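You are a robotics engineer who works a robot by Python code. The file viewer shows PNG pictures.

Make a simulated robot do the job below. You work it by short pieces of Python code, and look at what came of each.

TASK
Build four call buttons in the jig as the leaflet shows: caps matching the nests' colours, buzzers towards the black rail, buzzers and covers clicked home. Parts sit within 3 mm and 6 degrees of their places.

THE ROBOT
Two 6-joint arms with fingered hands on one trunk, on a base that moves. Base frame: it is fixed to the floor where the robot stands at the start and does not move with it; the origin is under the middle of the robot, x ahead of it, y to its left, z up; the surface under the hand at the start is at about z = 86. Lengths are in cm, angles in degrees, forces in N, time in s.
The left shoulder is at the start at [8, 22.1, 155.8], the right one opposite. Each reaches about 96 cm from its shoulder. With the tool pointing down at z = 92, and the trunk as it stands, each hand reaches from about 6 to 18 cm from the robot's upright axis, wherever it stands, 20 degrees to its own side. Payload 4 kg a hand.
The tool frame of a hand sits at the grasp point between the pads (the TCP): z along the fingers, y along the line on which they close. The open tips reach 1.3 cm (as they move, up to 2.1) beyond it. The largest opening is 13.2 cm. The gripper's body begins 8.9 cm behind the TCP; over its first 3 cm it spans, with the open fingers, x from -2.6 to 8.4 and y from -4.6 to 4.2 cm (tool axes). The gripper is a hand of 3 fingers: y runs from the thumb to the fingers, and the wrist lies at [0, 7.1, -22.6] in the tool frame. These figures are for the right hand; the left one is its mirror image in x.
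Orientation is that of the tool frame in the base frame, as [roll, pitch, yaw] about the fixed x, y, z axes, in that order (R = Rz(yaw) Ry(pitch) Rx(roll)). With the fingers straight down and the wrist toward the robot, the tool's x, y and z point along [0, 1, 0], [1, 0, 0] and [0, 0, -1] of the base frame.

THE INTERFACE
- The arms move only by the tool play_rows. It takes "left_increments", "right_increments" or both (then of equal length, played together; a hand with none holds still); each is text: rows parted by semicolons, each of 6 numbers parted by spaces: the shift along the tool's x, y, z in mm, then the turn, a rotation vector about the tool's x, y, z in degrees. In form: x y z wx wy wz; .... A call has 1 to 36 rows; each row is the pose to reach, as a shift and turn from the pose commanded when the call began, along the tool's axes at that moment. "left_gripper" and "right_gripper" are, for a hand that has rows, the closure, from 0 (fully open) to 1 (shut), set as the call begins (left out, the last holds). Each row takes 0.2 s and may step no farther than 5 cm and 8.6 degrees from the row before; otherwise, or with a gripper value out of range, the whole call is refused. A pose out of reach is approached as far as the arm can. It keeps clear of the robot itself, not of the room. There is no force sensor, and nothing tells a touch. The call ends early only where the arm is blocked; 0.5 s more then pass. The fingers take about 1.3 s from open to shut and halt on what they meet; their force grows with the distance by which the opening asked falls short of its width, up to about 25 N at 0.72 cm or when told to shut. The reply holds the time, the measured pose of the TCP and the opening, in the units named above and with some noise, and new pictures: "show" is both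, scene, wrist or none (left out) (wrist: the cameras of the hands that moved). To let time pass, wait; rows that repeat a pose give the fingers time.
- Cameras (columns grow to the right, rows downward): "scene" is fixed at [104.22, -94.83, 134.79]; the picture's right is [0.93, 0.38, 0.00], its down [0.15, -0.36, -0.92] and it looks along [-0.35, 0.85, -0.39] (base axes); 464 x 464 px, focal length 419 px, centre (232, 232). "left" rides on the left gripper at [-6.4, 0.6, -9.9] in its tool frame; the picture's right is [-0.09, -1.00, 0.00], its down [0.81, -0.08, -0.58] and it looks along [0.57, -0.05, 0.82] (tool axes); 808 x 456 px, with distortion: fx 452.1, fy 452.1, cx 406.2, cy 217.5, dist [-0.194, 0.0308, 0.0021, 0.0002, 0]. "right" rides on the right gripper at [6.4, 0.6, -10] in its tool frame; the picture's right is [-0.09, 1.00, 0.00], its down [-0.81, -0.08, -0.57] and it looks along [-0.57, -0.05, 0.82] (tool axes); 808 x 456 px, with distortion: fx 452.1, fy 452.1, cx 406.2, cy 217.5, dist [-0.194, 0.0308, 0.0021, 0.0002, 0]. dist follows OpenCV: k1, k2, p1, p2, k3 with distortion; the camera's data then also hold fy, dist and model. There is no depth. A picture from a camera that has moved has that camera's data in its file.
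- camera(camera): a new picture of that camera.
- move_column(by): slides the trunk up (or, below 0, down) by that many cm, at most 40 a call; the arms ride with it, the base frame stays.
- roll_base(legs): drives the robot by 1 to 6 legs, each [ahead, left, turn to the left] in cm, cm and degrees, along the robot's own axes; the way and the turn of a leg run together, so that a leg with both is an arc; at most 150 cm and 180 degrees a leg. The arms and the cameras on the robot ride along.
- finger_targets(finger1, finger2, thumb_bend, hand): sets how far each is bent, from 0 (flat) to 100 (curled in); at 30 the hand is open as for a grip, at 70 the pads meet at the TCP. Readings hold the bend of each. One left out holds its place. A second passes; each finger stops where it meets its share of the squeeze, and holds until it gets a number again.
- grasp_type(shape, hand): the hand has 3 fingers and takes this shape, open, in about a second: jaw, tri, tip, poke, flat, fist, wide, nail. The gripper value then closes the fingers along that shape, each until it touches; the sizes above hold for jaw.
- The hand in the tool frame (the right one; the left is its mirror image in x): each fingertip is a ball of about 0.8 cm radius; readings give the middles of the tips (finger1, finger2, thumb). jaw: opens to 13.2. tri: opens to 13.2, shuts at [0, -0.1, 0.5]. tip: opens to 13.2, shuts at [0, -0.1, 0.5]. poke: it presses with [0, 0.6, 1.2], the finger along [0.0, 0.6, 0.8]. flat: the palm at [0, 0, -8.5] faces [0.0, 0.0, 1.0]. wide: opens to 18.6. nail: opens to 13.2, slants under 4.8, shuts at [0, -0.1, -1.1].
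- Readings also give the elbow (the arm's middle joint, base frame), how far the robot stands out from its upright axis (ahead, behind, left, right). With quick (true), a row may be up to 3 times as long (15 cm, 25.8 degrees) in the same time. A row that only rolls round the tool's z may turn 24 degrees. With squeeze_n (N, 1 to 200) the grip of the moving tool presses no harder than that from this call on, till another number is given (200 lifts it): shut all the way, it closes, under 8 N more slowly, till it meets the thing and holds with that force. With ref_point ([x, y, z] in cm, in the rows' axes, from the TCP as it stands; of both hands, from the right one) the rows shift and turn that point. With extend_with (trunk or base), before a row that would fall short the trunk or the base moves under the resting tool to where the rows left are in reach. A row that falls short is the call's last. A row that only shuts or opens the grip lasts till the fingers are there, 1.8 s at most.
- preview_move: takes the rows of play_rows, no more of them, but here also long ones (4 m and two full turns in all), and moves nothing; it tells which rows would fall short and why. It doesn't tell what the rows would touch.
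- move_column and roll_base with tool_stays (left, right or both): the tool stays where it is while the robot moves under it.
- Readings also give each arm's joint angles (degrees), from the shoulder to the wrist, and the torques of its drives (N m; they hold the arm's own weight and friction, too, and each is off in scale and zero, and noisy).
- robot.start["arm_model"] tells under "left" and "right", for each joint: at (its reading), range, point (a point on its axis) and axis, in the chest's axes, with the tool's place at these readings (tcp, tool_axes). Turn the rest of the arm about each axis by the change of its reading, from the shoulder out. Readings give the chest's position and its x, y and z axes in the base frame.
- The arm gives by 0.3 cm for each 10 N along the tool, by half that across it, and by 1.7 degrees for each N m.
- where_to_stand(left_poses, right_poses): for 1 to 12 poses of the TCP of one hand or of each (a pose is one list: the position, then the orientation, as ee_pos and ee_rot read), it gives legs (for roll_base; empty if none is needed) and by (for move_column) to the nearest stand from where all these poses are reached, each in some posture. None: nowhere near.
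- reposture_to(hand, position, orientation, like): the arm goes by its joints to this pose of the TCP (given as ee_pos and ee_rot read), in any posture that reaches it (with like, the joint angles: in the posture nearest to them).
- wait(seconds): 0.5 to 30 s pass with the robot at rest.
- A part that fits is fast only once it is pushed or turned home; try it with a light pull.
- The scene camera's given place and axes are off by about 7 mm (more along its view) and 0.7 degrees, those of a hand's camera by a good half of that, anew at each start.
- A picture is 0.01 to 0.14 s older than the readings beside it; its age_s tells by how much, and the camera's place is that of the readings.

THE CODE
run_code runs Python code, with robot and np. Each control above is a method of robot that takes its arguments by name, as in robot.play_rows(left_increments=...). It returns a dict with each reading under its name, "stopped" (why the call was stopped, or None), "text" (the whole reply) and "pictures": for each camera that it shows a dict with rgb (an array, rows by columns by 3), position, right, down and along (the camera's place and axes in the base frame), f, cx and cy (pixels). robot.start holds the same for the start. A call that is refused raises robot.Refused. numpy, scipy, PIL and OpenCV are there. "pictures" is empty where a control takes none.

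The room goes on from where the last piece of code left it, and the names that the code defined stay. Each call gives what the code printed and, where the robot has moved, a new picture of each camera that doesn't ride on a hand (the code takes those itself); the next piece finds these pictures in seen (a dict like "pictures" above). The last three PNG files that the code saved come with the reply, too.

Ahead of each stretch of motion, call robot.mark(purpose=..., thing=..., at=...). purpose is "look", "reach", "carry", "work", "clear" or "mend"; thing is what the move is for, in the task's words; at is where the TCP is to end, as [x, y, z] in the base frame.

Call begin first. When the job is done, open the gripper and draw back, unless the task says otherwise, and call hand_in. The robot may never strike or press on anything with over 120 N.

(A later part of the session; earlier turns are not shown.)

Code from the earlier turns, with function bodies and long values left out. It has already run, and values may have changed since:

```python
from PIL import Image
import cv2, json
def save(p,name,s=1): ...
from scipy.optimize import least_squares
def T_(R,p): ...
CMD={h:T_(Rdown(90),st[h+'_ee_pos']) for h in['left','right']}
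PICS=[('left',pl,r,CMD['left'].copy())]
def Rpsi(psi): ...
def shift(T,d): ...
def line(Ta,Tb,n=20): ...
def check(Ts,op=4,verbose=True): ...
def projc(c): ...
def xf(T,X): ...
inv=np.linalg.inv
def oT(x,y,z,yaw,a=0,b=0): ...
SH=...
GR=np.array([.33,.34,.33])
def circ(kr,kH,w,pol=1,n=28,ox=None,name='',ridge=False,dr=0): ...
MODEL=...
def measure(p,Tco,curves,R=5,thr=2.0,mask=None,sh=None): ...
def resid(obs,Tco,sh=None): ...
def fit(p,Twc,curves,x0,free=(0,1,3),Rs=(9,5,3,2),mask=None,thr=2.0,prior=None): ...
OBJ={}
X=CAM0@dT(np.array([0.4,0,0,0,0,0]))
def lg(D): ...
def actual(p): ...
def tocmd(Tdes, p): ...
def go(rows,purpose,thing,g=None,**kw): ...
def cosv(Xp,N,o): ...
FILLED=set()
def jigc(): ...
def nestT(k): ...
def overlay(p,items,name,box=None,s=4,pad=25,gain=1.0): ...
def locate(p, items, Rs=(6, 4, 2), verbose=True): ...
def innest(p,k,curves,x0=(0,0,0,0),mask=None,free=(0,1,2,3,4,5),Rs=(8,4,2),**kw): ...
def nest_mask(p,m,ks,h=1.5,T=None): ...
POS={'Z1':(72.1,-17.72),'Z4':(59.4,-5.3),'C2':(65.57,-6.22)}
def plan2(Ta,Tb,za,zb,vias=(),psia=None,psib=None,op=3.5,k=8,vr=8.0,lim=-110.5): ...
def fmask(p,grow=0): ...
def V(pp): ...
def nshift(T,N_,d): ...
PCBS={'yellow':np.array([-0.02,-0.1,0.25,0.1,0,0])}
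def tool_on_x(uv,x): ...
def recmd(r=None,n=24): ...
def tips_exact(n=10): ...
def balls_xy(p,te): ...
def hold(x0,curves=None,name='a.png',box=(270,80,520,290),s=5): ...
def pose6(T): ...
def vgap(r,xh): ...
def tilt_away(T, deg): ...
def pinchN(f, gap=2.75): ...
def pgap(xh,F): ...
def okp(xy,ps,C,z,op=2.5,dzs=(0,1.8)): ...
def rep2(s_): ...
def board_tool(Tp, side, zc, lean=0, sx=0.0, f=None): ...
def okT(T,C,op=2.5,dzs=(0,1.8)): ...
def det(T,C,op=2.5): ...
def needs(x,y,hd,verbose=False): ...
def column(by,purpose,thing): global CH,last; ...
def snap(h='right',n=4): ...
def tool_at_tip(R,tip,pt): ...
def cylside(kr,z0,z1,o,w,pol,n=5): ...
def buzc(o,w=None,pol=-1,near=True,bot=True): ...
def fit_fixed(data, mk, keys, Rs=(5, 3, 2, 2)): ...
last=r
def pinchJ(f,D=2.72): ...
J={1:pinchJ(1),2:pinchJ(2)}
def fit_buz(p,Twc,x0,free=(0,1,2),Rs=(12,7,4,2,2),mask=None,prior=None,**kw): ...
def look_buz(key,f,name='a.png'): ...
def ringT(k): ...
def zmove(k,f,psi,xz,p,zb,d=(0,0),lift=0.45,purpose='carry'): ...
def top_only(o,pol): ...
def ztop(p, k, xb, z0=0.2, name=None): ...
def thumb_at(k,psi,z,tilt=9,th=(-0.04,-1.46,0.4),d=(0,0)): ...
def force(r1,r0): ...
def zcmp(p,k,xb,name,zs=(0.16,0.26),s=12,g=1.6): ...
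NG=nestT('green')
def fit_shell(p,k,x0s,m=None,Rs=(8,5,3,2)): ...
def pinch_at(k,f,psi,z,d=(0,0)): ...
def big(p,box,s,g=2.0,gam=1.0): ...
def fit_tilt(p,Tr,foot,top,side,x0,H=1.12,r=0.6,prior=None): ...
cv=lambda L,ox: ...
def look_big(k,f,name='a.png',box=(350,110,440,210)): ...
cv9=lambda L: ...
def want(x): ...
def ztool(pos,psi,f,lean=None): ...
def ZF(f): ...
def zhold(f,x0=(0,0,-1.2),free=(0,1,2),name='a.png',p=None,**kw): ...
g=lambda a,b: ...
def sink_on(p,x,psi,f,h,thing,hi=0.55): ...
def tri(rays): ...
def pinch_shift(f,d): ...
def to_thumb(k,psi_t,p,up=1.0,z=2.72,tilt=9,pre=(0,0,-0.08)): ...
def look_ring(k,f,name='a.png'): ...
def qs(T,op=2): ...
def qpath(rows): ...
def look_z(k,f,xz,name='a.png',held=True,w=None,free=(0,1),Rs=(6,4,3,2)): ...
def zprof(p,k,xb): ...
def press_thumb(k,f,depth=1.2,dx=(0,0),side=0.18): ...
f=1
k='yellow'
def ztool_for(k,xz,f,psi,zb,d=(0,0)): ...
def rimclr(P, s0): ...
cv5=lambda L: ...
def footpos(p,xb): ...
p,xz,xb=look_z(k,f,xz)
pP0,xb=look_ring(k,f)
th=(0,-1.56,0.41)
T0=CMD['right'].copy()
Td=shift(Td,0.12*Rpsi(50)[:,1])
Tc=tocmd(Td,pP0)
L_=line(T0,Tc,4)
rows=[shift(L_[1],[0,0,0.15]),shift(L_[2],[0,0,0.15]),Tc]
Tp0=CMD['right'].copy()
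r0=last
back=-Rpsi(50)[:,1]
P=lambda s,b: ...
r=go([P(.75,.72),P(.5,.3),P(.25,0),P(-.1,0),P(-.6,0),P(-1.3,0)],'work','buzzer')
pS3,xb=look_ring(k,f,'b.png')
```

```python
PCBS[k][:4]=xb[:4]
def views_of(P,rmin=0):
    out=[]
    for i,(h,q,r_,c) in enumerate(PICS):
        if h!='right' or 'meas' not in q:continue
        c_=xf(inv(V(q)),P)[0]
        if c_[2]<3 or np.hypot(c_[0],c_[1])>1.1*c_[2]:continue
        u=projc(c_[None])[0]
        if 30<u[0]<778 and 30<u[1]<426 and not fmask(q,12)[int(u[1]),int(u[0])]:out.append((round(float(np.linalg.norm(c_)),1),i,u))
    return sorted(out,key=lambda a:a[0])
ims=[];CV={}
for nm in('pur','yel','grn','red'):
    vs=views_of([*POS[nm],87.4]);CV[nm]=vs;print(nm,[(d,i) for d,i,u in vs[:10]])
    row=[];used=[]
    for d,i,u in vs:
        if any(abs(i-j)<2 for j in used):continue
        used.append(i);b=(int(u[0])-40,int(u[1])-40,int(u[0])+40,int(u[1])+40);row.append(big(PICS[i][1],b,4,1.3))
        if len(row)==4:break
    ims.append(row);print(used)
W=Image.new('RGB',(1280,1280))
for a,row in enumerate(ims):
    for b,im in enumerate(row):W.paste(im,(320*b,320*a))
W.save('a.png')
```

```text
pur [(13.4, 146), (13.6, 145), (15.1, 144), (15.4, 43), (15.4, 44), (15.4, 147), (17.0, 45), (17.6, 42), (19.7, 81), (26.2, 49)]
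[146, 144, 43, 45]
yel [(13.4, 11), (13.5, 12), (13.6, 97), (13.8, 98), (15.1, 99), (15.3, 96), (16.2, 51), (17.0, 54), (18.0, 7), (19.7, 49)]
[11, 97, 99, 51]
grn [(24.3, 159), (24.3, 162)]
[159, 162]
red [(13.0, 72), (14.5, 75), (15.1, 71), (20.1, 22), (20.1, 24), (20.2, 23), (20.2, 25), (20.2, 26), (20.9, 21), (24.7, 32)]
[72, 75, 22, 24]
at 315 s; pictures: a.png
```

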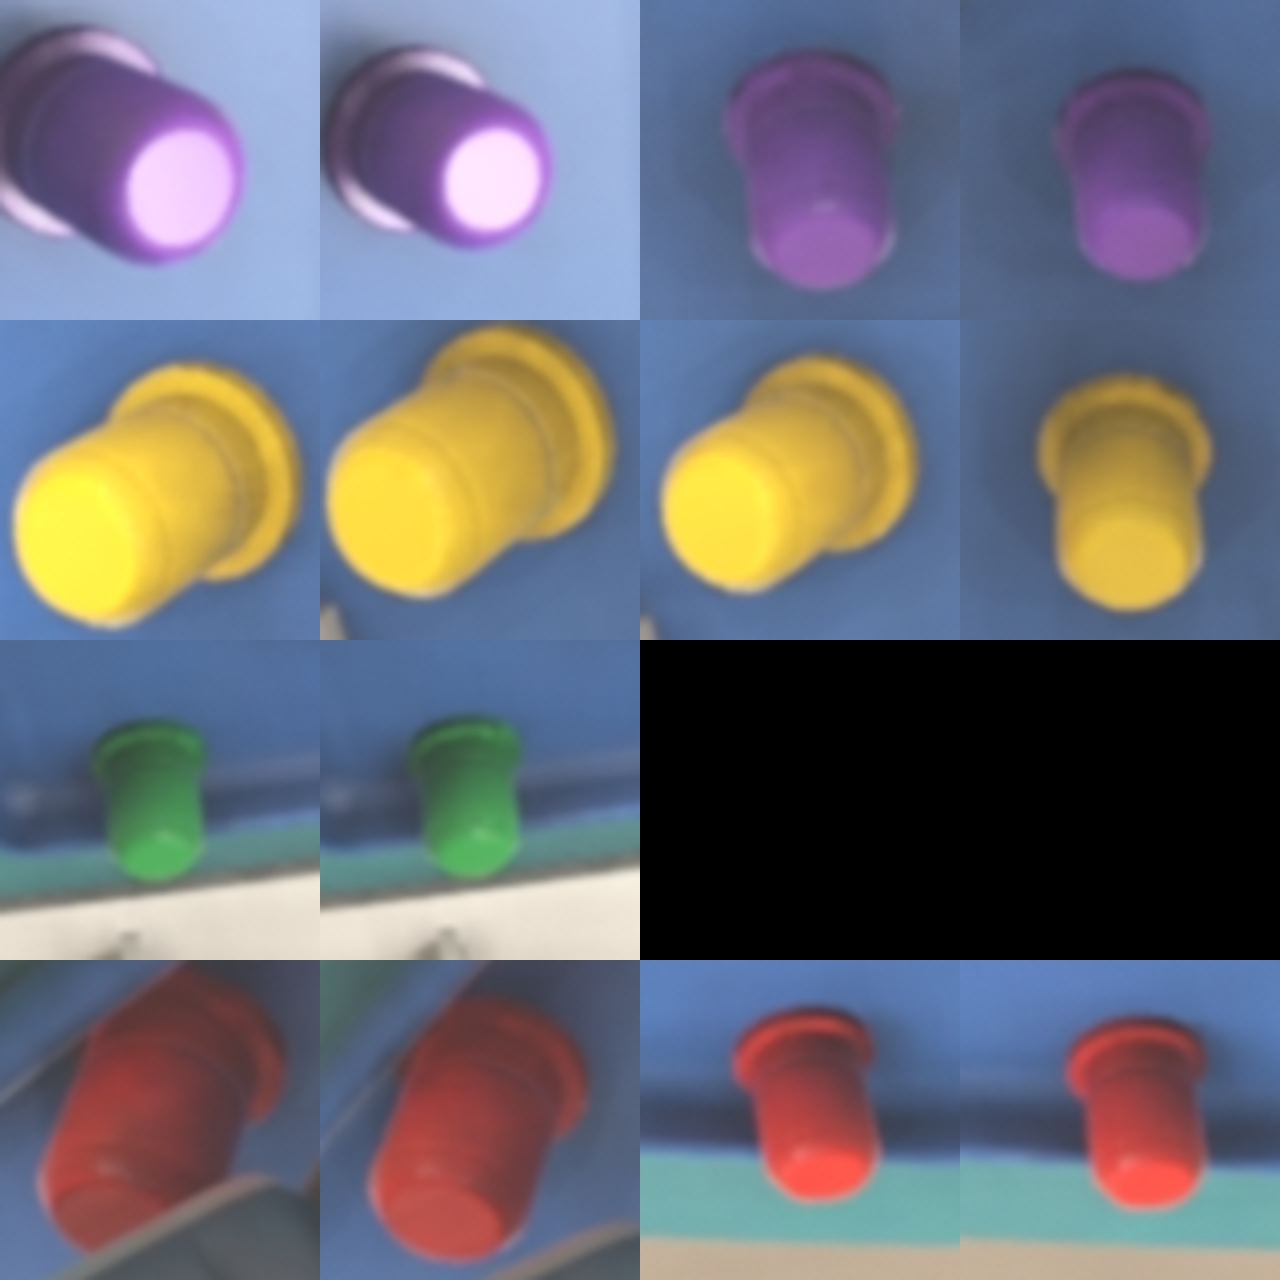

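```python
SH.update(kr=0.58,kf=0.75,kH=1.8,kt=0.14,kq=0.22)
KW={'yel':np.array([.5,.5,-1.]),'red':np.array([1,-.6,-.4]),'grn':np.array([-.4,1,-.6]),'pur':np.array([.8,-1.2,.4])}
def capc(o,w):
    o=np.array(o,float);a=np.arctan2(o[1],o[0]);D=np.hypot(o[0],o[1])
    def body_hides(A):
        # is the point behind or in front of the body as seen from o
        hid=np.zeros(len(A),bool)
        for z in np.linspace(0.2,SH['kH']-.05,14):
            t=(z-A[:,2])/(o[2]-A[:,2]);Q=A[:,:2]+t[:,None]*(o[:2]-A[:,:2]);hid|=np.hypot(*Q.T)<SH['kr']+0.05
        return hid
    cs=[dict(c,vis=lambda A,N,o_:cosv(A,N,o_)>0.05) for c in circ('kf','zero',w,pol=1,n=40,name='flbot')]
    cs+=[dict(c,vis=lambda A,N,o_:(cosv(A,N,o_)<-0.05)&~body_hides(A)) for c in circ('kf','kt',w,pol=1,n=40,name='fltop')]
    if D>2:
        zmin=min(1.1,SH['kt']+np.sqrt(SH['kf']**2-SH['kr']**2)*o[2]/D+0.15)
        cs+=cylside('kr',lambda s:zmin,lambda s:s['kH']-s['kq']-.03,o,w,1,n=6)
    th=a+np.pi+np.linspace(-1.45,1.45,26)
    def f(s):
        er=np.c_[np.cos(th),np.sin(th),0*th];P0=er*(s['kr']-s['kq'])+[0,0,s['kH']-s['kq']];d=o-P0;d/=np.linalg.norm(d,axis=1)[:,None]
        ph=np.arctan2(-(er*d).sum(1),d[:,2]);N=er*np.cos(ph)[:,None]+np.c_[0*th,0*th,np.sin(ph)]
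        return P0+s['kq']*N,np.c_[-np.sin(th),np.cos(th),0*th],N
    return cs+[dict(f=f,w=w,pol=1,name='dome')]
def fit_cap(p,Twc,x0,w,free=(0,1,2),Rs=(12,7,4,2,2),mask=None,prior=None,thr=1.5):
    x=np.array(list(x0)+[0]*(6-len(x0)),float);m=fmask(p) if mask is None else mask
    for R in Rs:
        cs=capc(xf(inv(oT(*x)),Twc[:3,3])[0],w);fr=[j for j in free if j<2] if R>4 else free
        x,obs,q_=fit(p,Twc,cs,x,free=fr,Rs=(R,),mask=m,thr=thr,prior=None if prior is None or R>4 else prior)
    return x,(inv(Twc)@oT(*x),cs,obs),q_
data=[(11,'yel'),(97,'yel'),(99,'yel'),(51,'yel'),(22,'red'),(75,'red'),(43,'pur'),(144,'pur')]
xs=[np.array([*POS[n],86.52,0,0,0]) for i,n in data]
for it_ in range(4):
    fits=[fit_cap(PICS[i][1],V(PICS[i][1]),x0,KW[n],free=(0,1),Rs=(12,7,4) if it_==0 else (3,2)) for (i,n),x0 in zip(data,xs)];xs=[f_[0] for f_ in fits]
    keys=['kr','kf','kH','kt','kq'];v0=np.r_[[SH[k_] for k_ in keys],np.concatenate([x[:2] for x in xs])]
    def F(v):
        s=dict(SH);s.update(zip(keys,v[:5]))
        return np.concatenate([resid(f_[1][2],inv(V(PICS[i][1]))@oT(*v[5+2*j:7+2*j],86.52,0),s) for j,((i,n),f_) in enumerate(zip(data,fits))]+[(v-v0)*.5])
    sol=least_squares(F,v0,loss='cauchy',f_scale=0.5);SH.update(zip(keys,sol.x[:5]));xs=[np.r_[sol.x[5+2*j:7+2*j],86.52,0,0,0] for j in range(len(data))]
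    print(sol.x[:5].round(3),np.median(np.abs(sol.fun)).round(3))
fits=[fit_cap(PICS[i][1],V(PICS[i][1]),x0,KW[n],free=(0,1),Rs=(2,)) for (i,n),x0 in zip(data,xs)]
for (i,n),f_ in zip(data,fits):print(n,i,f_[0][:2],f_[2],fit_cap(PICS[i][1],V(PICS[i][1]),f_[0],KW[n],Rs=(3,2))[0][2].round(2))
W=Image.new('RGB',(1600,900))
for j,((i,n),f_) in enumerate(zip(data,fits)):W.paste(overlay(PICS[i][1],[f_[1]],None,s=5,pad=5,gain=1.2),(400*(j%4),450*(j//4)))
W.save('a.png')
```

```text
[0.59 0.73 1.79 0.23 0.52] 0.121
[0.59 0.74 1.76 0.23 0.48] 0.118
[0.59 0.74 1.76 0.22 0.48] 0.116
[0.59 0.74 1.75 0.22 0.48] 0.119
yel 11 [71.44 -9.01] (62, 0.14, 1.0) 86.58
yel 97 [71.5  -9.03] (61, 0.12, 1.0) 86.52
yel 99 [71.45 -9.01] (62, 0.09, 1.0) 86.52
yel 51 [71.55 -9.04] (62, 0.08, 1.0) 86.54
red 22 [ 86.77 -20.67] (60, 0.15, 0.92) 86.32
red 75 [ 86.92 -20.44] (58, 0.12, 0.95) 86.57
pur 43 [79.33 -2.28] (62, 0.12, 0.95) 86.48
pur 144 [79.24 -2.36] (60, 0.2, 1.0) 86.46
at 315 s; pictures: a.png
```

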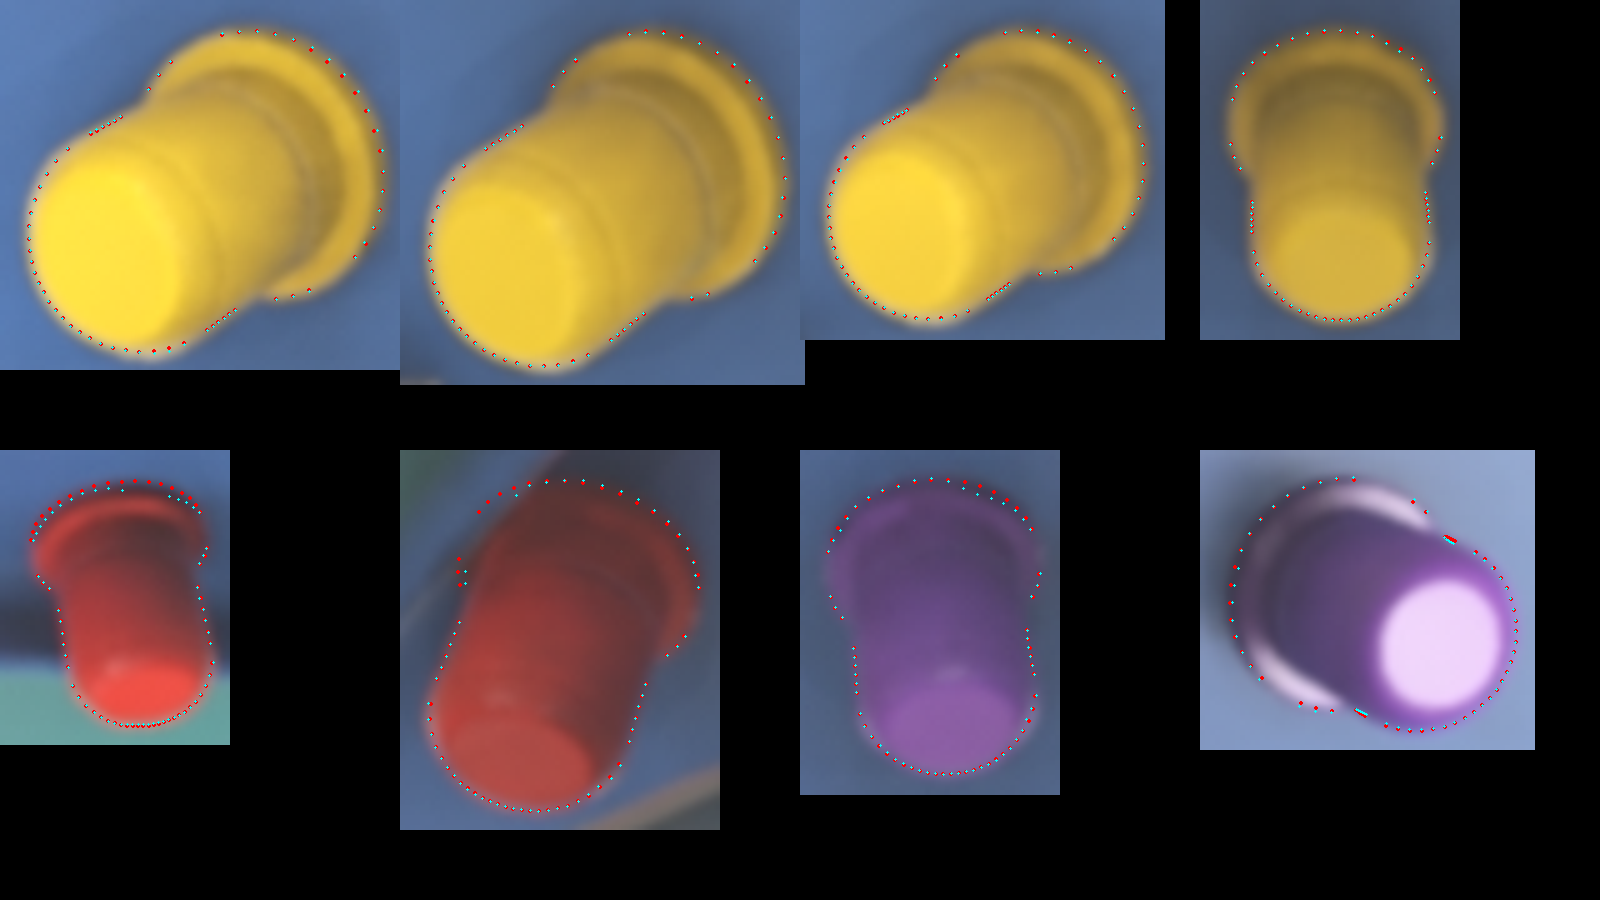

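```python
q=PICS[144][1];x0=fits[7][0];SH.update(ktr=0.42,ktz=1.6)
cs=circ('ktr','ktz',GR,pol=1,n=24)
for it_ in range(3):
    ob=measure(q,inv(V(q))@oT(*x0),cs,4,3.0);s_=least_squares(lambda v:resid(ob,inv(V(q))@oT(*x0),dict(SH,ktr=v[0],ktz=v[1])),[SH['ktr'],SH['ktz']]);SH.update(ktr=s_.x[0],ktz=s_.x[1])
print('flat top r,z',s_.x,s_.fun.std())
KP={'yel':np.array([71.47,-9.03]),'pur':np.array([79.28,-2.33]),'red':np.array([86.85,-20.55])}
for i in(159,162):
    x,it,q_=fit_cap(PICS[i][1],V(PICS[i][1]),[*POS['grn'],86.52],KW['grn'],free=(0,1));print('green cap',x[:2],q_);KP['grn']=x[:2]
for ln in(3,7):
  for nm,pss in[('yel',(55,65,78)),('pur',(130,145,160,175,-76,-100)),('red',(-128,-110,-90,-76)),('grn',(-110,-100,-80,-60,-45))]:
    for ps in pss:print(ln,nm,ps,qs(ztool([*KP[nm],87.7],ps,1,ln)),'|',qs(ztool([*KP[nm],90],ps,1,ln)))
for kk,pss in[('yellow',(66,78,90)),('purple',(78,90,104)),('red',(-102,-90,-78)),('green',(-102,-90))]:
    for ps in pss:print(kk,ps,*[qs(ztool(xf(nestT(kk),[0,0,2.4])[0],ps,1,ln)) for ln in(3,7)],sep=' | ')
```

```text
flat top r,z [0.39 1.57] 0.20682403282084827
green cap [61.   10.26] (63, 0.29, 1.0)
green cap [61.07 10.3 ] (63, 0.25, 0.97)
3 yel 55 m 10 c 9.1 J1  -29 J2   27 J6 -105 J7  -10 | m  4 c 8.2 J1  -29 J2   25 J6 -111 J7  -11
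3 yel 65 m 11 c 8.7 J1  -30 J2   26 J6 -104 J7  -19 | m  5 c 7.9 J1  -30 J2   24 J6 -110 J7  -20
3 yel 78 m 13 c 7.8 J1  -32 J2   25 J6 -102 J7  -30 | m  8 c 7.3 J1  -32 J2   23 J6 -107 J7  -32
3 pur 130 none | m  5 c14.2 J1  -33 J2   44 J6  -69 J7  -64
3 pur 145 none | m 10 c11.3 J1  -33 J2   35 J6  -67 J7  -81
3 pur 160 m  9 c10.7 J1  -33 J2   35 J6  -55 J7  -90 | m 13 c 9.9 J1  -33 J2   30 J6  -61 J7  -96
3 pur 175 m 12 c 9.5 J1  -32 J2   30 J6  -48 J7 -108 | m 15 c 8.7 J1  -32 J2   27 J6  -53 J7 -112
3 pur -76 m  8 c14.2 J1  -22 J2   36 J6  -57 J7   91 | m 13 c11.8 J1  -22 J2   31 J6  -63 J7   97
3 pur -100 m 13 c10.5 J1  -24 J2   29 J6  -46 J7  119 | m 16 c 9.4 J1  -24 J2   26 J6  -51 J7  123
3 red -128 m 17 c11.6 J1   -3 J2   20 J6  -47 J7  131 | m 20 c11.1 J1   -3 J2   18 J6  -51 J7  134
3 red -110 m 16 c12.8 J1   -2 J2   23 J6  -56 J7  110 | m 18 c12.1 J1   -2 J2   21 J6  -60 J7  114
3 red -90 m 14 c14.7 J1   -1 J2   27 J6  -66 J7   91 | m 16 c13.7 J1   -1 J2   24 J6  -71 J7   94
3 red -76 m 11 c16.7 J1   -1 J2   31 J6  -72 J7   78 | m 14 c15.2 J1   -1 J2   28 J6  -77 J7   82
3 grn -110 m  3 c 0.3 J1  -50 J2   23 J6  -36 J7  169 | m  1 c 0.5 J1  -50 J2   21 J6  -41 J7  171
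3 grn -100 m 15 c 1.5 J1  -49 J2   24 J6  -38 J7  152 | m 17 c 1.8 J1  -49 J2   22 J6  -43 J7  155
3 grn -80 m 14 c 2.3 J1  -47 J2   26 J6  -46 J7  123 | m 17 c 2.5 J1  -47 J2   24 J6  -51 J7  127
3 grn -60 m 12 c 2.1 J1  -45 J2   30 J6  -56 J7  100 | m 15 c 2.3 J1  -45 J2   27 J6  -61 J7  105
3 grn -45 m  8 c 1.4 J1  -45 J2   36 J6  -62 J7   85 | m 13 c 1.6 J1  -45 J2   31 J6  -68 J7   90
7 yel 55 m 10 c 7.9 J1  -31 J2   25 J6 -105 J7   -8 | m  5 c 7.4 J1  -31 J2   22 J6 -110 J7   -9
7 yel 65 m 11 c 7.2 J1  -32 J2   23 J6 -104 J7  -17 | m  6 c 6.9 J1  -32 J2   21 J6 -109 J7  -18
7 yel 78 m 14 c 6.4 J1  -33 J2   22 J6 -101 J7  -28 | m  9 c 6.2 J1  -33 J2   20 J6 -106 J7  -30
7 pur 130 none | m 11 c11.3 J1  -33 J2   34 J6  -73 J7  -68
7 pur 145 m  9 c10.9 J1  -32 J2   35 J6  -60 J7  -78 | m 13 c10.0 J1  -32 J2   30 J6  -66 J7  -83
7 pur 160 m 12 c 9.9 J1  -31 J2   30 J6  -54 J7  -93 | m 15 c 8.9 J1  -31 J2   27 J6  -59 J7  -98
7 pur 175 m 13 c 9.2 J1  -30 J2   28 J6  -47 J7 -111 | m 16 c 8.3 J1  -30 J2   25 J6  -52 J7 -115
7 pur -76 none | m 10 c14.6 J1  -22 J2   36 J6  -63 J7   97
7 pur -100 m 10 c12.9 J1  -23 J2   33 J6  -47 J7  118 | m 14 c11.1 J1  -23 J2   30 J6  -53 J7  123
7 red -128 m 16 c12.7 J1   -2 J2   23 J6  -49 J7  131 | m 18 c12.1 J1   -2 J2   21 J6  -54 J7  134
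7 red -110 m 14 c14.3 J1   -2 J2   26 J6  -58 J7  111 | m 17 c13.4 J1   -2 J2   24 J6  -62 J7  115
7 red -90 m 11 c16.9 J1   -1 J2   32 J6  -66 J7   92 | m 14 c15.2 J1   -1 J2   28 J6  -72 J7   96
7 red -76 m  8 c19.6 J1   -1 J2   37 J6  -71 J7   78 | m 12 c16.9 J1   -1 J2   32 J6  -77 J7   83
7 grn -110 m  6 c 2.0 J1  -48 J2   25 J6  -38 J7  166 | m  4 c 2.2 J1  -48 J2   23 J6  -43 J7  168
7 grn -100 m 14 c 3.0 J1  -47 J2   26 J6  -40 J7  150 | m 17 c 3.0 J1  -47 J2   24 J6  -45 J7  153
7 grn -80 m 12 c 2.9 J1  -46 J2   30 J6  -48 J7  123 | m 15 c 3.1 J1  -46 J2   27 J6  -53 J7  127
7 grn -60 m  8 c 2.3 J1  -45 J2   37 J6  -55 J7  100 | m 12 c 2.5 J1  -45 J2   32 J6  -62 J7  106
7 grn -45 none | m 10 c 1.7 J1  -45 J2   36 J6  -68 J7   91
yellow | 66 | m 11 c10.2 J1  -66 J2  -46 J6 -104 J7   14 | m 14 c10.1 J1  -82 J2  -47 J6 -101 J7   31
yellow | 78 | m 11 c 9.7 J1  -77 J2  -46 J6 -104 J7   13 | m 14 c10.0 J1  -92 J2  -46 J6 -101 J7   29
yellow | 90 | m 10 c 9.5 J1  -87 J2  -46 J6 -105 J7   12 | m  5 c10.3 J1 -102 J2  -46 J6 -102 J7   27
purple | 78 | m 21 c 8.4 J1   -9 J2  -40 J6  -94 J7  -51 | m 24 c 8.9 J1  -10 J2  -42 J6  -91 J7  -47
purple | 90 | m 24 c 8.5 J1  -12 J2  -42 J6  -89 J7  -57 | m 22 c 9.5 J1  -12 J2  -44 J6  -85 J7  -54
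purple | 104 | m 23 c 9.2 J1  -15 J2  -43 J6  -82 J7  -65 | m 20 c10.4 J1  -13 J2  -46 J6  -76 J7  -64
red | -102 | m 15 c 4.1 J1  -77 J2  -48 J6  -32 J7 -157 | m  0 c 3.9 J1  -61 J2  -47 J6  -34 J7  172
red | -90 | m 14 c 4.3 J1  -64 J2  -48 J6  -32 J7  158 | m 20 c 4.0 J1  -52 J2  -46 J6  -41 J7  141
red | -78 | m 19 c 4.6 J1  -52 J2  -47 J6  -42 J7  125 | m 21 c 4.1 J1  -46 J2  -45 J6  -51 J7  122
green | -102 | m 18 c 4.7 J1   -2 J2  -41 J6  -60 J7  104 | m 18 c 4.7 J1   -2 J2  -38 J6  -65 J7  107
green | -90 | m 16 c 4.5 J1   -0 J2  -39 J6  -70 J7   93 | m 18 c 4.4 J1   -2 J2  -37 J6  -73 J7   98
at 315 s; pictures: none, as the robot has not moved
```

```python
LEAN=5.0;LP=5.0;f=1;FZ=86.52
def look_cap(nm,f,name='a.png'):
    p=snap(n=8);x0=[*KP[nm],FZ]
    x,it,q_=fit_cap(p,V(p),x0,KW[nm],free=(0,1),Rs=(18,10,5,3,2));x3,it3,q3=fit_cap(p,V(p),x,KW[nm],free=(0,1,2),Rs=(3,2,2));print('floor fixed',x[:3],q_,'free',x3[:3],q3)
    print(' pinch',(actual(p)@J[f])[:3,3]-x[:3]);overlay(p,[it3],name,box=(270,60,520,290),s=4,gain=1.3);return p,x,x3
def khold(nm,f,x0=(0,0,-1.13),free=(0,1,2),name='a.png',p=None,w=None,Rs=(7,4,2,2),prior=None):
    p=snap(n=8) if p is None else p;Tpc=inv(ZF(f))@X
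    x,it,q_=fit_cap(p,Tpc,x0,KW[nm] if w is None else w,free=free,Rs=Rs,prior=prior);print('cap in pinch',x,q_)
    if name:overlay(p,[it],name,box=(300,100,480,260),s=6,gain=1.3)
    return p,x,it
nm='yel';psp=72
Tb=ztool([*KP[nm],89.8],psp,f)
rows,ok=plan2(CMD['right'],Tb,92.8,91.3,vias=[(56,-28,92.5,62)],op=2.0,lim=-109);qpath(rows);print(ok)
```

```text
rows 14 joint margin 5.8 stand clear 3.1 max dq [ 5.  7.  0. 11.  4.  4.  7.] tilt 15 
 low z [91.2 91.2 91.2 91.1 91.  90.9 90.8 90.6 90.4 90.3 90.1 90.  89.6 88.9] 
 q end [ -32.   22.    0.   54.  -18. -107.  -25.]
 J1 [-32. -27. -24. -23. -24. -24. -25. -26. -27. -29. -30. -31. -32. -32.] 
 J2 [-50. -46. -41. -35. -30. -25. -20. -14.  -8.  -1.   7.  14.  20.  22.] 
 J6 [-100. -103. -106. -109. -108. -108. -109. -109. -109. -109. -109. -109. -109. -107.] 
 J7 [ -4. -10. -16. -20. -22. -24. -26. -27. -28. -28. -28. -28. -26. -25.]
True
at 315 s; pictures: none, as the robot has not moved
```

```python
r=go(rows,'reach','yellow cap',g=0.87,squeeze_n=12)
p,x,x3=look_cap(nm,f);pz=p
save(p,'b.png')
```

```text
t 318.2 stopped None base [24.54, -20.2, 14.4] chest [24.86, -20.1, 158.15]
right [71.97, -9.26, 90.24] [175.7, 3.5, 161.9] w 1.69 q [-31.7, 21.2, 0.0, 56.1, -18.2, -108.2, -25.5] err [-0.01 -0.06 -0.04] [ 0.08 -0.09  0.09]
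floor fixed [71.45 -9.24 86.52] (61, 0.14, 1.0) free [71.47 -9.25 86.49] (61, 0.14, 1.0)
 pinch [0.01 0.16 3.32]
at 318 s; pictures: scene, a.png, b.png
```

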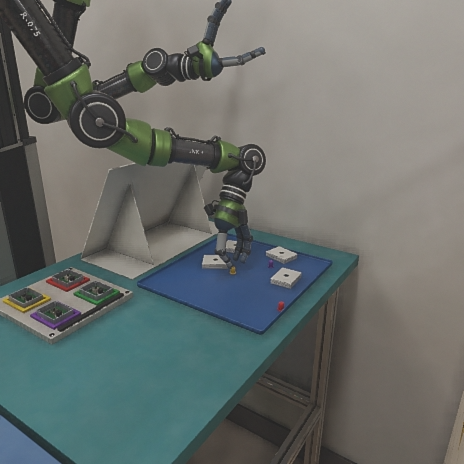

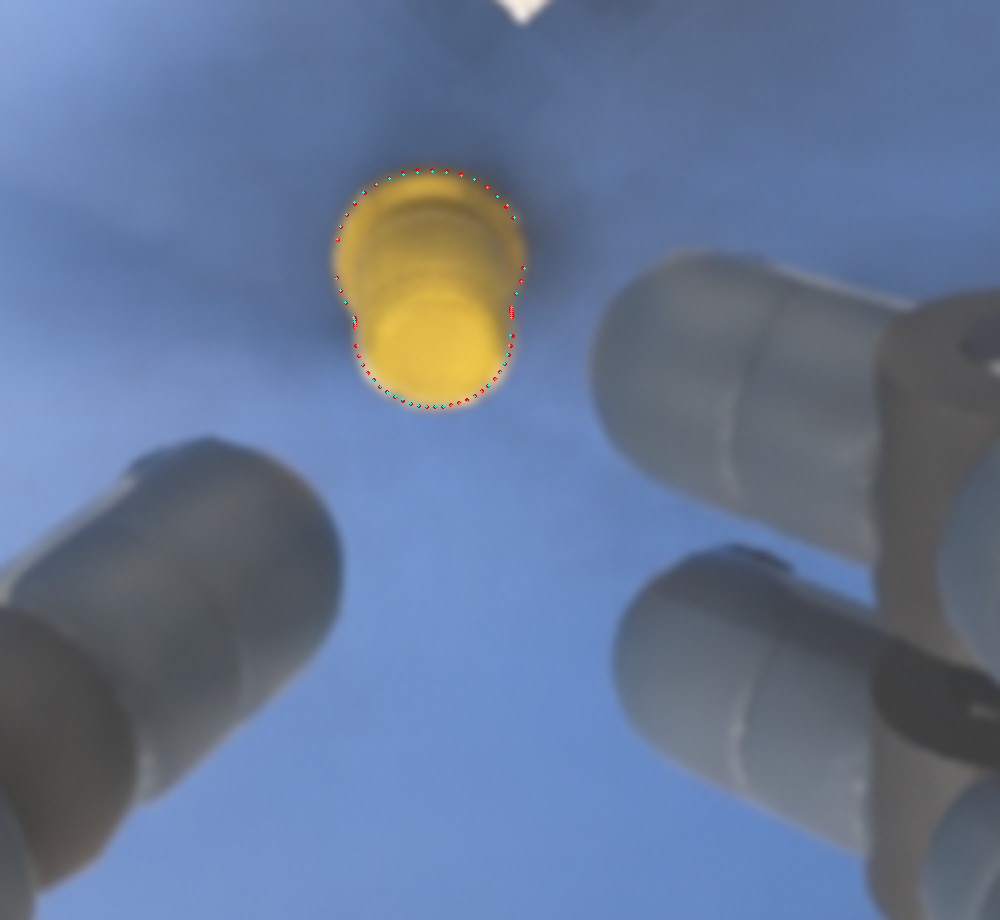

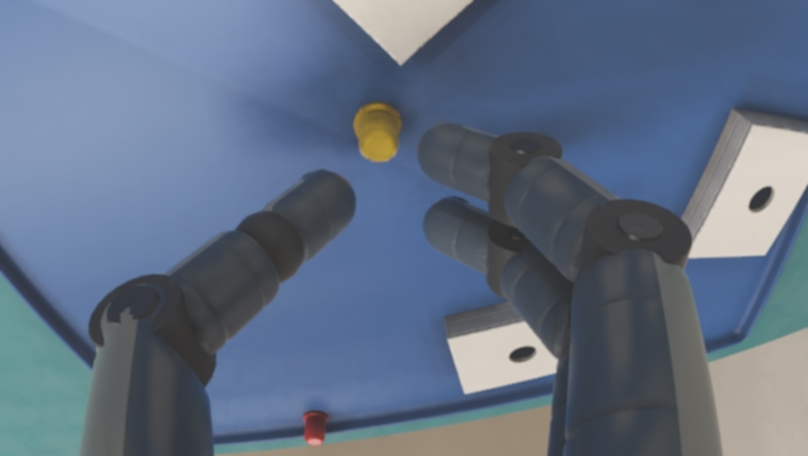

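```python
sink_on(pz,x,psp,f,1.15,'yellow cap')
p,xk,it=khold(nm,f);print(last['right_fingertips'])
```

```text
t 319.9 stopped None base [24.54, -20.2, 14.4] chest [24.73, -20.03, 158.09]
right [71.96, -9.24, 88.23] [175.6, 3.3, 161.8] w 1.69 q [-31.6, 22.6, 0.0, 50.2, -17.8, -103.9, -24.1] err [-0.01  0.12  0.12] [0.02 0.03 0.33]
cap in pinch [-0.01  0.05 -1.21  0.    0.    0.  ] (58, 0.18, 0.93)
[[1.2, 1.74, 0.53], [-1.13, 1.57, 0.59], [-0.04, -1.76, 0.35]]
at 320 s; pictures: scene, a.png
```

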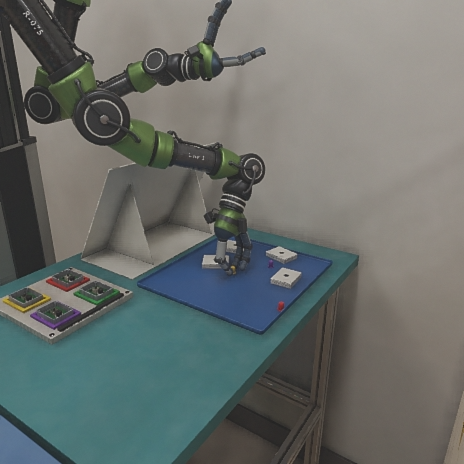

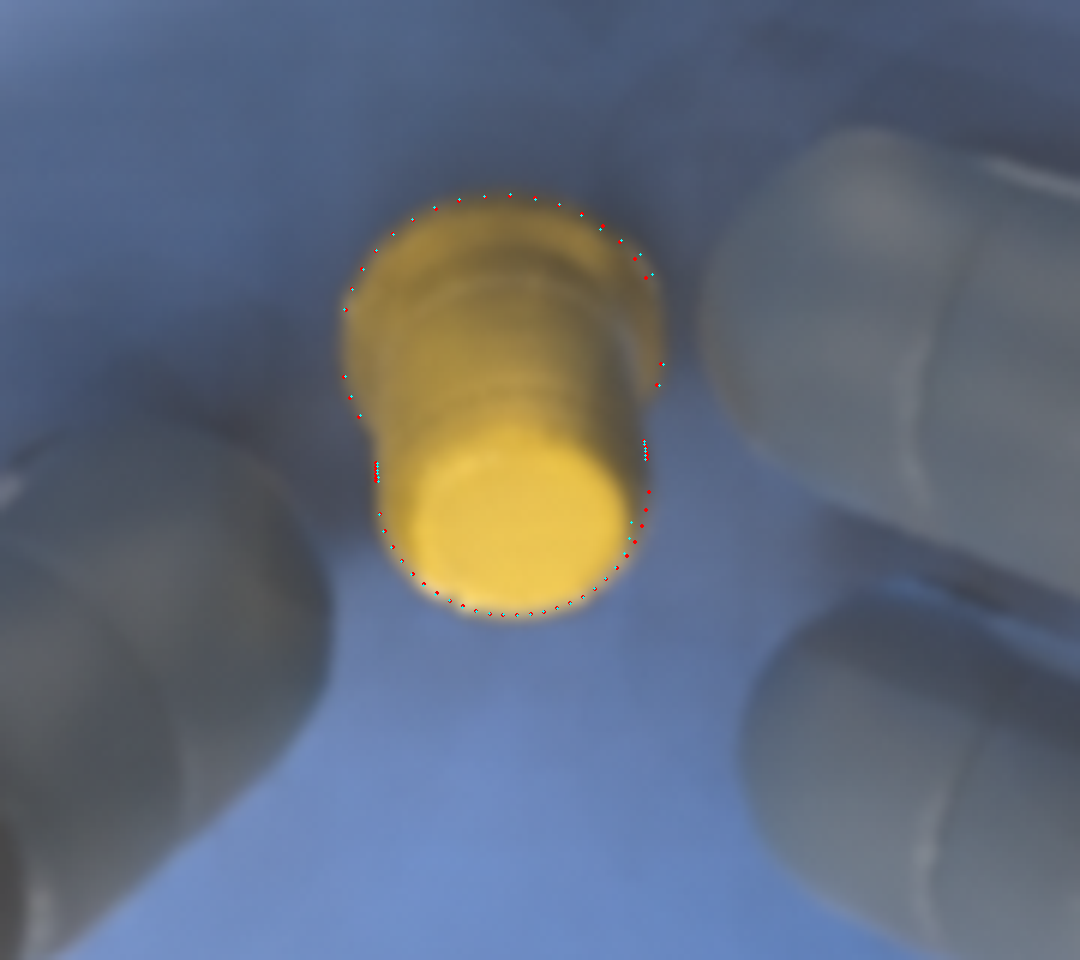

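```python
def close_lift(nm,f,d,thing):
    T2=pinch_shift(f,d)
    r=go([T2]*5,'reach',thing,g=0.96,squeeze_n=2.5)
    p,xk,it=khold(nm,f);tp=np.array(last['right_fingertips']);dd=np.linalg.norm(tp[f-1]-tp[2]);print(tp.tolist(),'tip distance',dd)
    if 2.55<dd<2.95 and abs(xk[0])<0.2:
        T0=CMD['right'].copy()
        r=go([shift(T0,[0,0,0.5]),shift(T0,[0,0,1.3]),shift(T0,[0,0,2.1])],'carry',thing)
        p,xk,it=khold(nm,f,x0=xk[:3],name='b.png');print(last['right_fingertips'])
        khold(nm,f,x0=xk[:3],p=p,free=(0,1,2,4,5),Rs=(3,2,2),name=None,prior=[.01,.01,.01,.05,.05])
    return p,xk
p,xk=close_lift(nm,f,[0,0,-0.09],'yellow cap')
```

```text
t 321.2 stopped None base [24.54, -20.2, 14.4] chest [24.72, -20.04, 158.09]
right [71.9, -9.42, 87.97] [175.6, 3.3, 161.8] w 0.72 q [-31.6, 22.4, 0.0, 50.4, -17.8, -103.9, -24.1] err [-0.07 -0.06 -0.05] [0.02 0.03 0.33]
cap in pinch [-0.15  0.   -1.15  0.    0.    0.  ] (34, 0.28, 0.94)
[[1.22, 1.21, 0.5], [-1.17, 0.97, 0.5], [-0.03, -1.26, 0.41]] tip distance 2.769747280890442
t 322.4 stopped None base [24.54, -20.2, 14.4] chest [24.72, -20.04, 158.09]
right [71.94, -9.48, 90.18] [175.6, 3.3, 161.8] w 0.68 q [-31.4, 20.8, 0.0, 56.5, -18.3, -108.1, -25.7] err [-0.03 -0.12  0.06] [0.02 0.03 0.33]
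cap in pinch [-0.09 -0.04 -1.06  0.    0.    0.  ] (38, 0.14, 0.92)
[[1.22, 1.21, 0.5], [-1.17, 0.97, 0.5], [-0.03, -1.26, 0.41]]
cap in pinch [-0.18  0.01 -1.34  0.   -1.93 -4.75] (38, 0.09, 1.0)
at 322 s; pictures: scene, a.png, b.png
```

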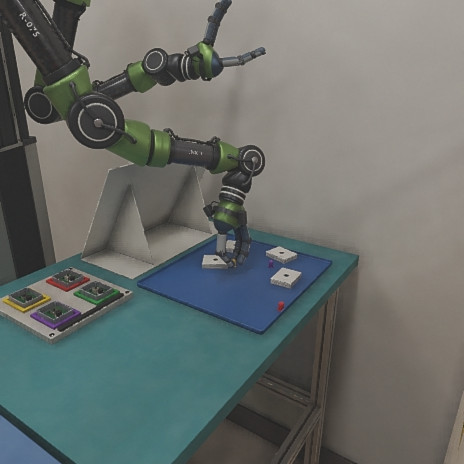

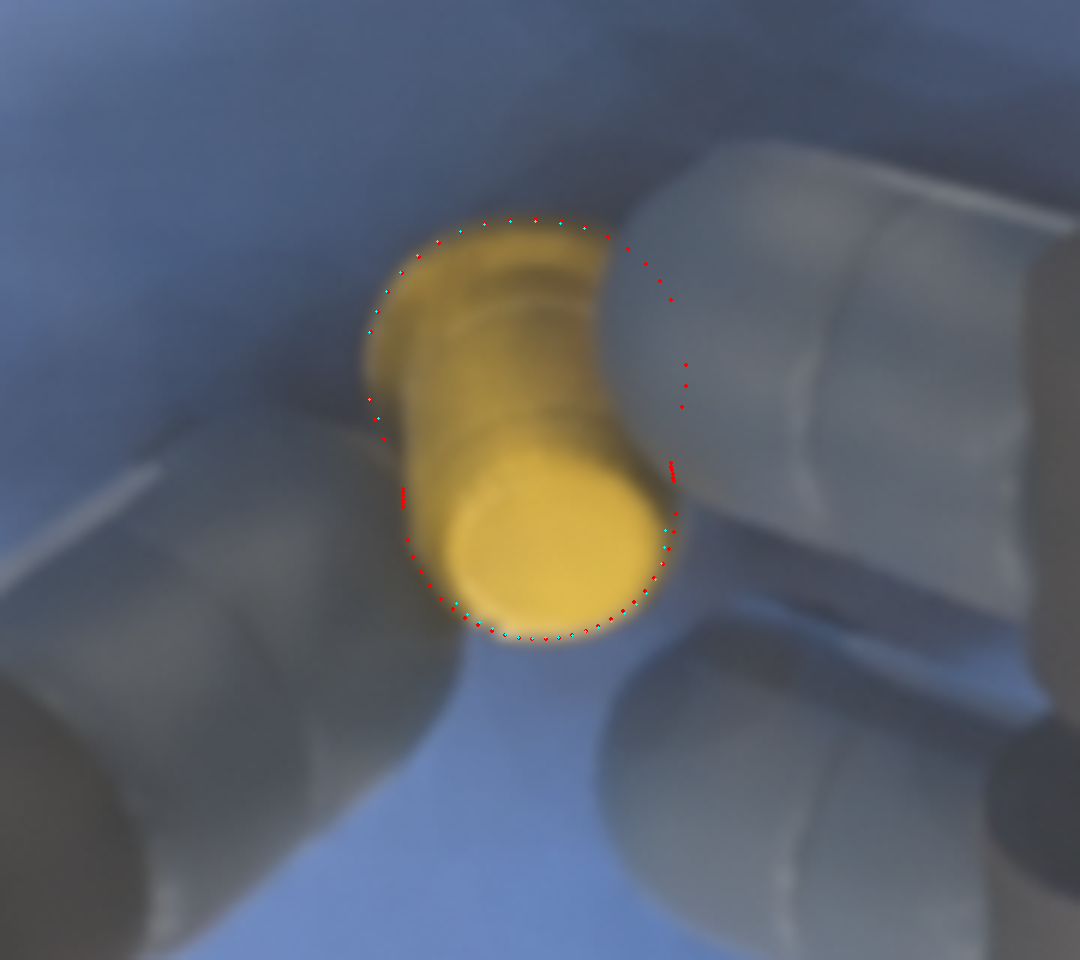

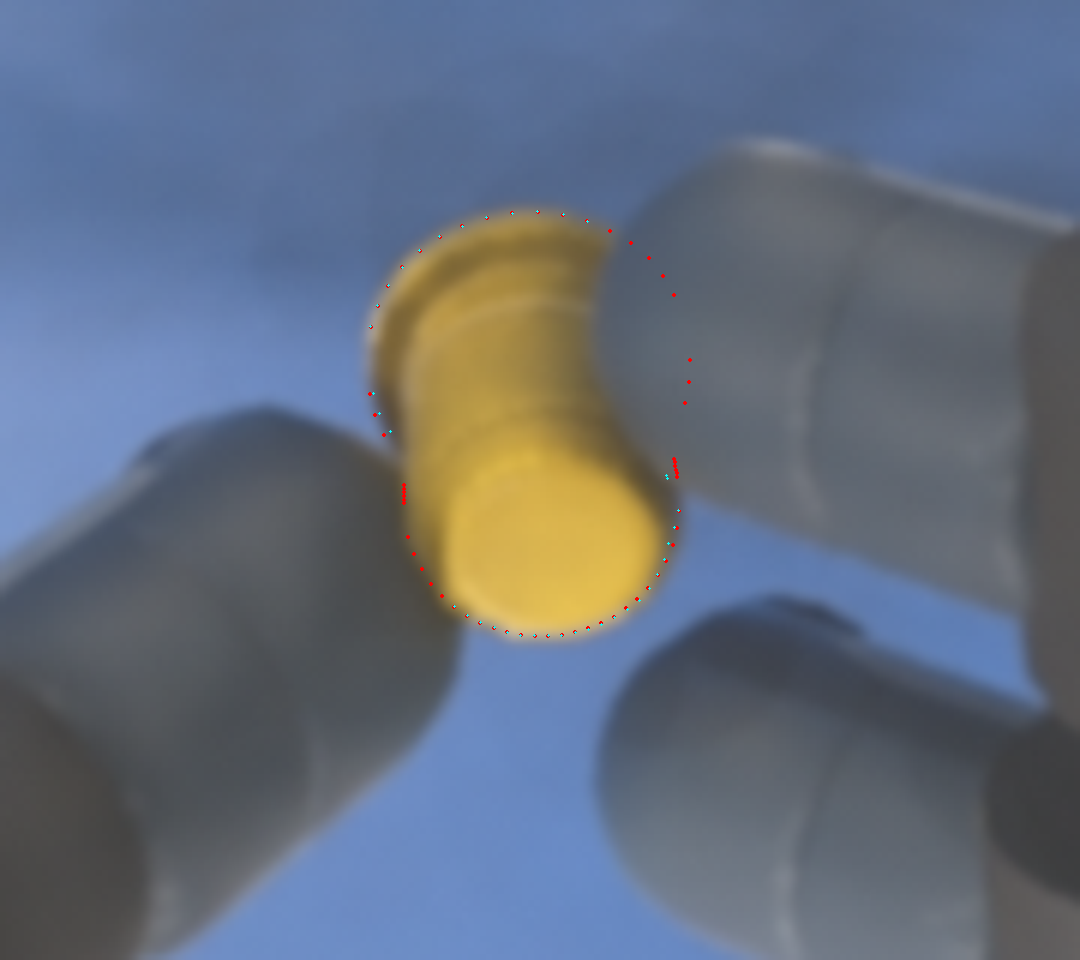

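```python
def kfit(nm,f,p,xk,w=None,name=None):
    _,x,it=khold(nm,f,x0=xk,p=p,free=(0,1,4,5),Rs=(4,3,2,2),name=name,w=w,prior=[.01,.01,.1,.1]);return x,it
xk,_=kfit(nm,f,p,[-0.12,-0.02,-1.12,0,0,0])
def stemT(k,xb=None):return nestT(k)@oT(*(PCBS[k] if xb is None else xb)[:4])@T_(np.eye(3),[SH['sx'],0,0])
def ktool_for(k,xk,f,psi,zb,d=(0,0),level=True):
    c=xf(stemT(k),[d[0],d[1],zb])[0];T=ztool(c,psi,f,LP)
    if level:T=T@ZF(f)@inv(oT(0,0,0,0,xk[4],xk[5]))@inv(ZF(f))
    return shift(T,c-xf(T@ZF(f),xk[:3])[0])
def look_k(nm,k,f,xk,name='a.png',w=None):
    p=snap(n=8);m=fmask(p)
    locate(p,[(oT(*OBJ['jig']),jigc(),nest_mask(p,m.copy(),FILLED,1.7))],Rs=(10,6,4,2))
    xk2,itk=kfit(nm,f,p,xk,w)
    m2=m.copy();t=np.linspace(0,2*np.pi,16);cyl=np.array([(r_*np.cos(a),r_*np.sin(a),z) for a in t for z,r_ in((-.05,.85),(.3,.85),(1.7,.62))])
    cv2.fillConvexPoly(m2,cv2.convexHull(projc(xf(itk[0],cyl)).astype(np.int32)),1)
    cyl=np.array([(SH['rx']+.66*np.cos(a),.66*np.sin(a),z) for a in t for z in(.7,1.4)])
    cv2.fillConvexPoly(m2,cv2.convexHull(projc(xf(inv(V(p))@stemT(k),cyl)).astype(np.int32)),1)
    xb,itb,qb=innest(p,k,MODEL['pcb'],x0=PCBS[k][:4],mask=m2,free=(0,1,3),Rs=(6,4,3,2));print('board',xb,qb)
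    Rel=inv(stemT(k,xb))@actual(p)@ZF(f)@oT(*xk2);print('cap foot from stem',Rel[:3,3],'tilt',np.degrees(Rel[:2,2]))
    print('tips in nest',xf(inv(nestT(k))@actual(p),np.array(p['r']['right_fingertips'])).round(2).tolist())
    st=circ('tr',1.57,GR,n=10,ox='sx')
    overlay(p,[itk,itb,(itb[0],st,None)],name,box=(270,40,520,280),s=5,gain=1.3);return p,xk2,xb
k='yellow';psi=72
Tb=ktool_for(k,xk,f,psi,2.3)
rows,ok=plan2(CMD['right'],Tb,91.8,93.0,vias=[(56,-29,92.6,66)],op=1.5,lim=-109);qpath(rows);assert ok
print('cap foot z',[round(xf(T@ZF(f),xk[:3])[0][2],1) for T in rows])
```

```text
cap in pinch [-0.11 -0.04 -1.12  0.   -1.06 -0.99] (39, 0.14, 0.95)
rows 15 joint margin 5.8 stand clear 2.2 max dq [19.  8.  0. 13. 11.  3. 18.] tilt 15 
 low z [89.7 90.4 90.5 90.6 90.8 90.9 91.  91.1 91.3 91.4 91.5 91.6 91.7 91.2 90.4] 
 q end [ -86.  -47.    0.  117.   13. -104.   29.]
 J1 [-32. -31. -30. -28. -27. -26. -26. -26. -27. -29. -35. -47. -66. -84. -86.] 
 J2 [ 21.  13.   6.  -1.  -7. -13. -19. -25. -30. -35. -40. -44. -47. -47. -47.] 
 J6 [-109. -109. -109. -109. -109. -109. -109. -108. -108. -108. -108. -109. -109. -106. -104.] 
 J7 [-26. -28. -29. -29. -29. -29. -29. -28. -27. -24. -18.  -7.  11.  28.  29.]
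cap foot z [np.float64(89.4), np.float64(90.3), np.float64(90.4), np.float64(90.5), np.float64(90.7), np.float64(90.8), np.float64(90.9), np.float64(91.0), np.float64(91.1), np.float64(91.2), np.float64(91.3), np.float64(91.3), np.float64(91.4), np.float64(90.9), np.float64(90.1)]
at 322 s; pictures: none, as the robot has not moved
```

```python
r=go(rows,'carry','yellow cap')
p,xk,xb=look_k(nm,k,f,xk,w=np.array([.9,.1,-1.]))
```

```text
t 326.8 stopped None base [24.54, -20.2, 14.4] chest [24.71, -20.23, 158.04]
right [36.76, -39.53, 91.72] [176.3, 4.7, 161.7] w 0.67 q [-87.2, -47.0, 0.0, 117.1, 14.2, -104.0, 30.7] err [0.19 0.02 0.01] [0.19 0.06 0.34]
located [ 36.75 -39.49  91.7 ] psi 72.10 tilt [5.64 2.08] vs meas [-0.03  0.08  0.06 -0.01 -0.05 -0.03] vs cmd [ 0.18  0.07 -0.01] 76 med 0.09
cap in pinch [-0.09 -0.06 -1.12  0.   -1.52 -1.22] (33, 0.19, 0.97)
board [-0.05 -0.17  0.25  0.    0.    0.  ] (93, 0.14, 0.97)
cap foot from stem [0.09 0.09 2.29] tilt [ 0.44 -0.24]
tips in nest [[-0.56, 1.16, 3.63], [1.79, 0.67, 3.81], [0.43, -1.43, 3.66]]
at 327 s; pictures: scene, a.png
```

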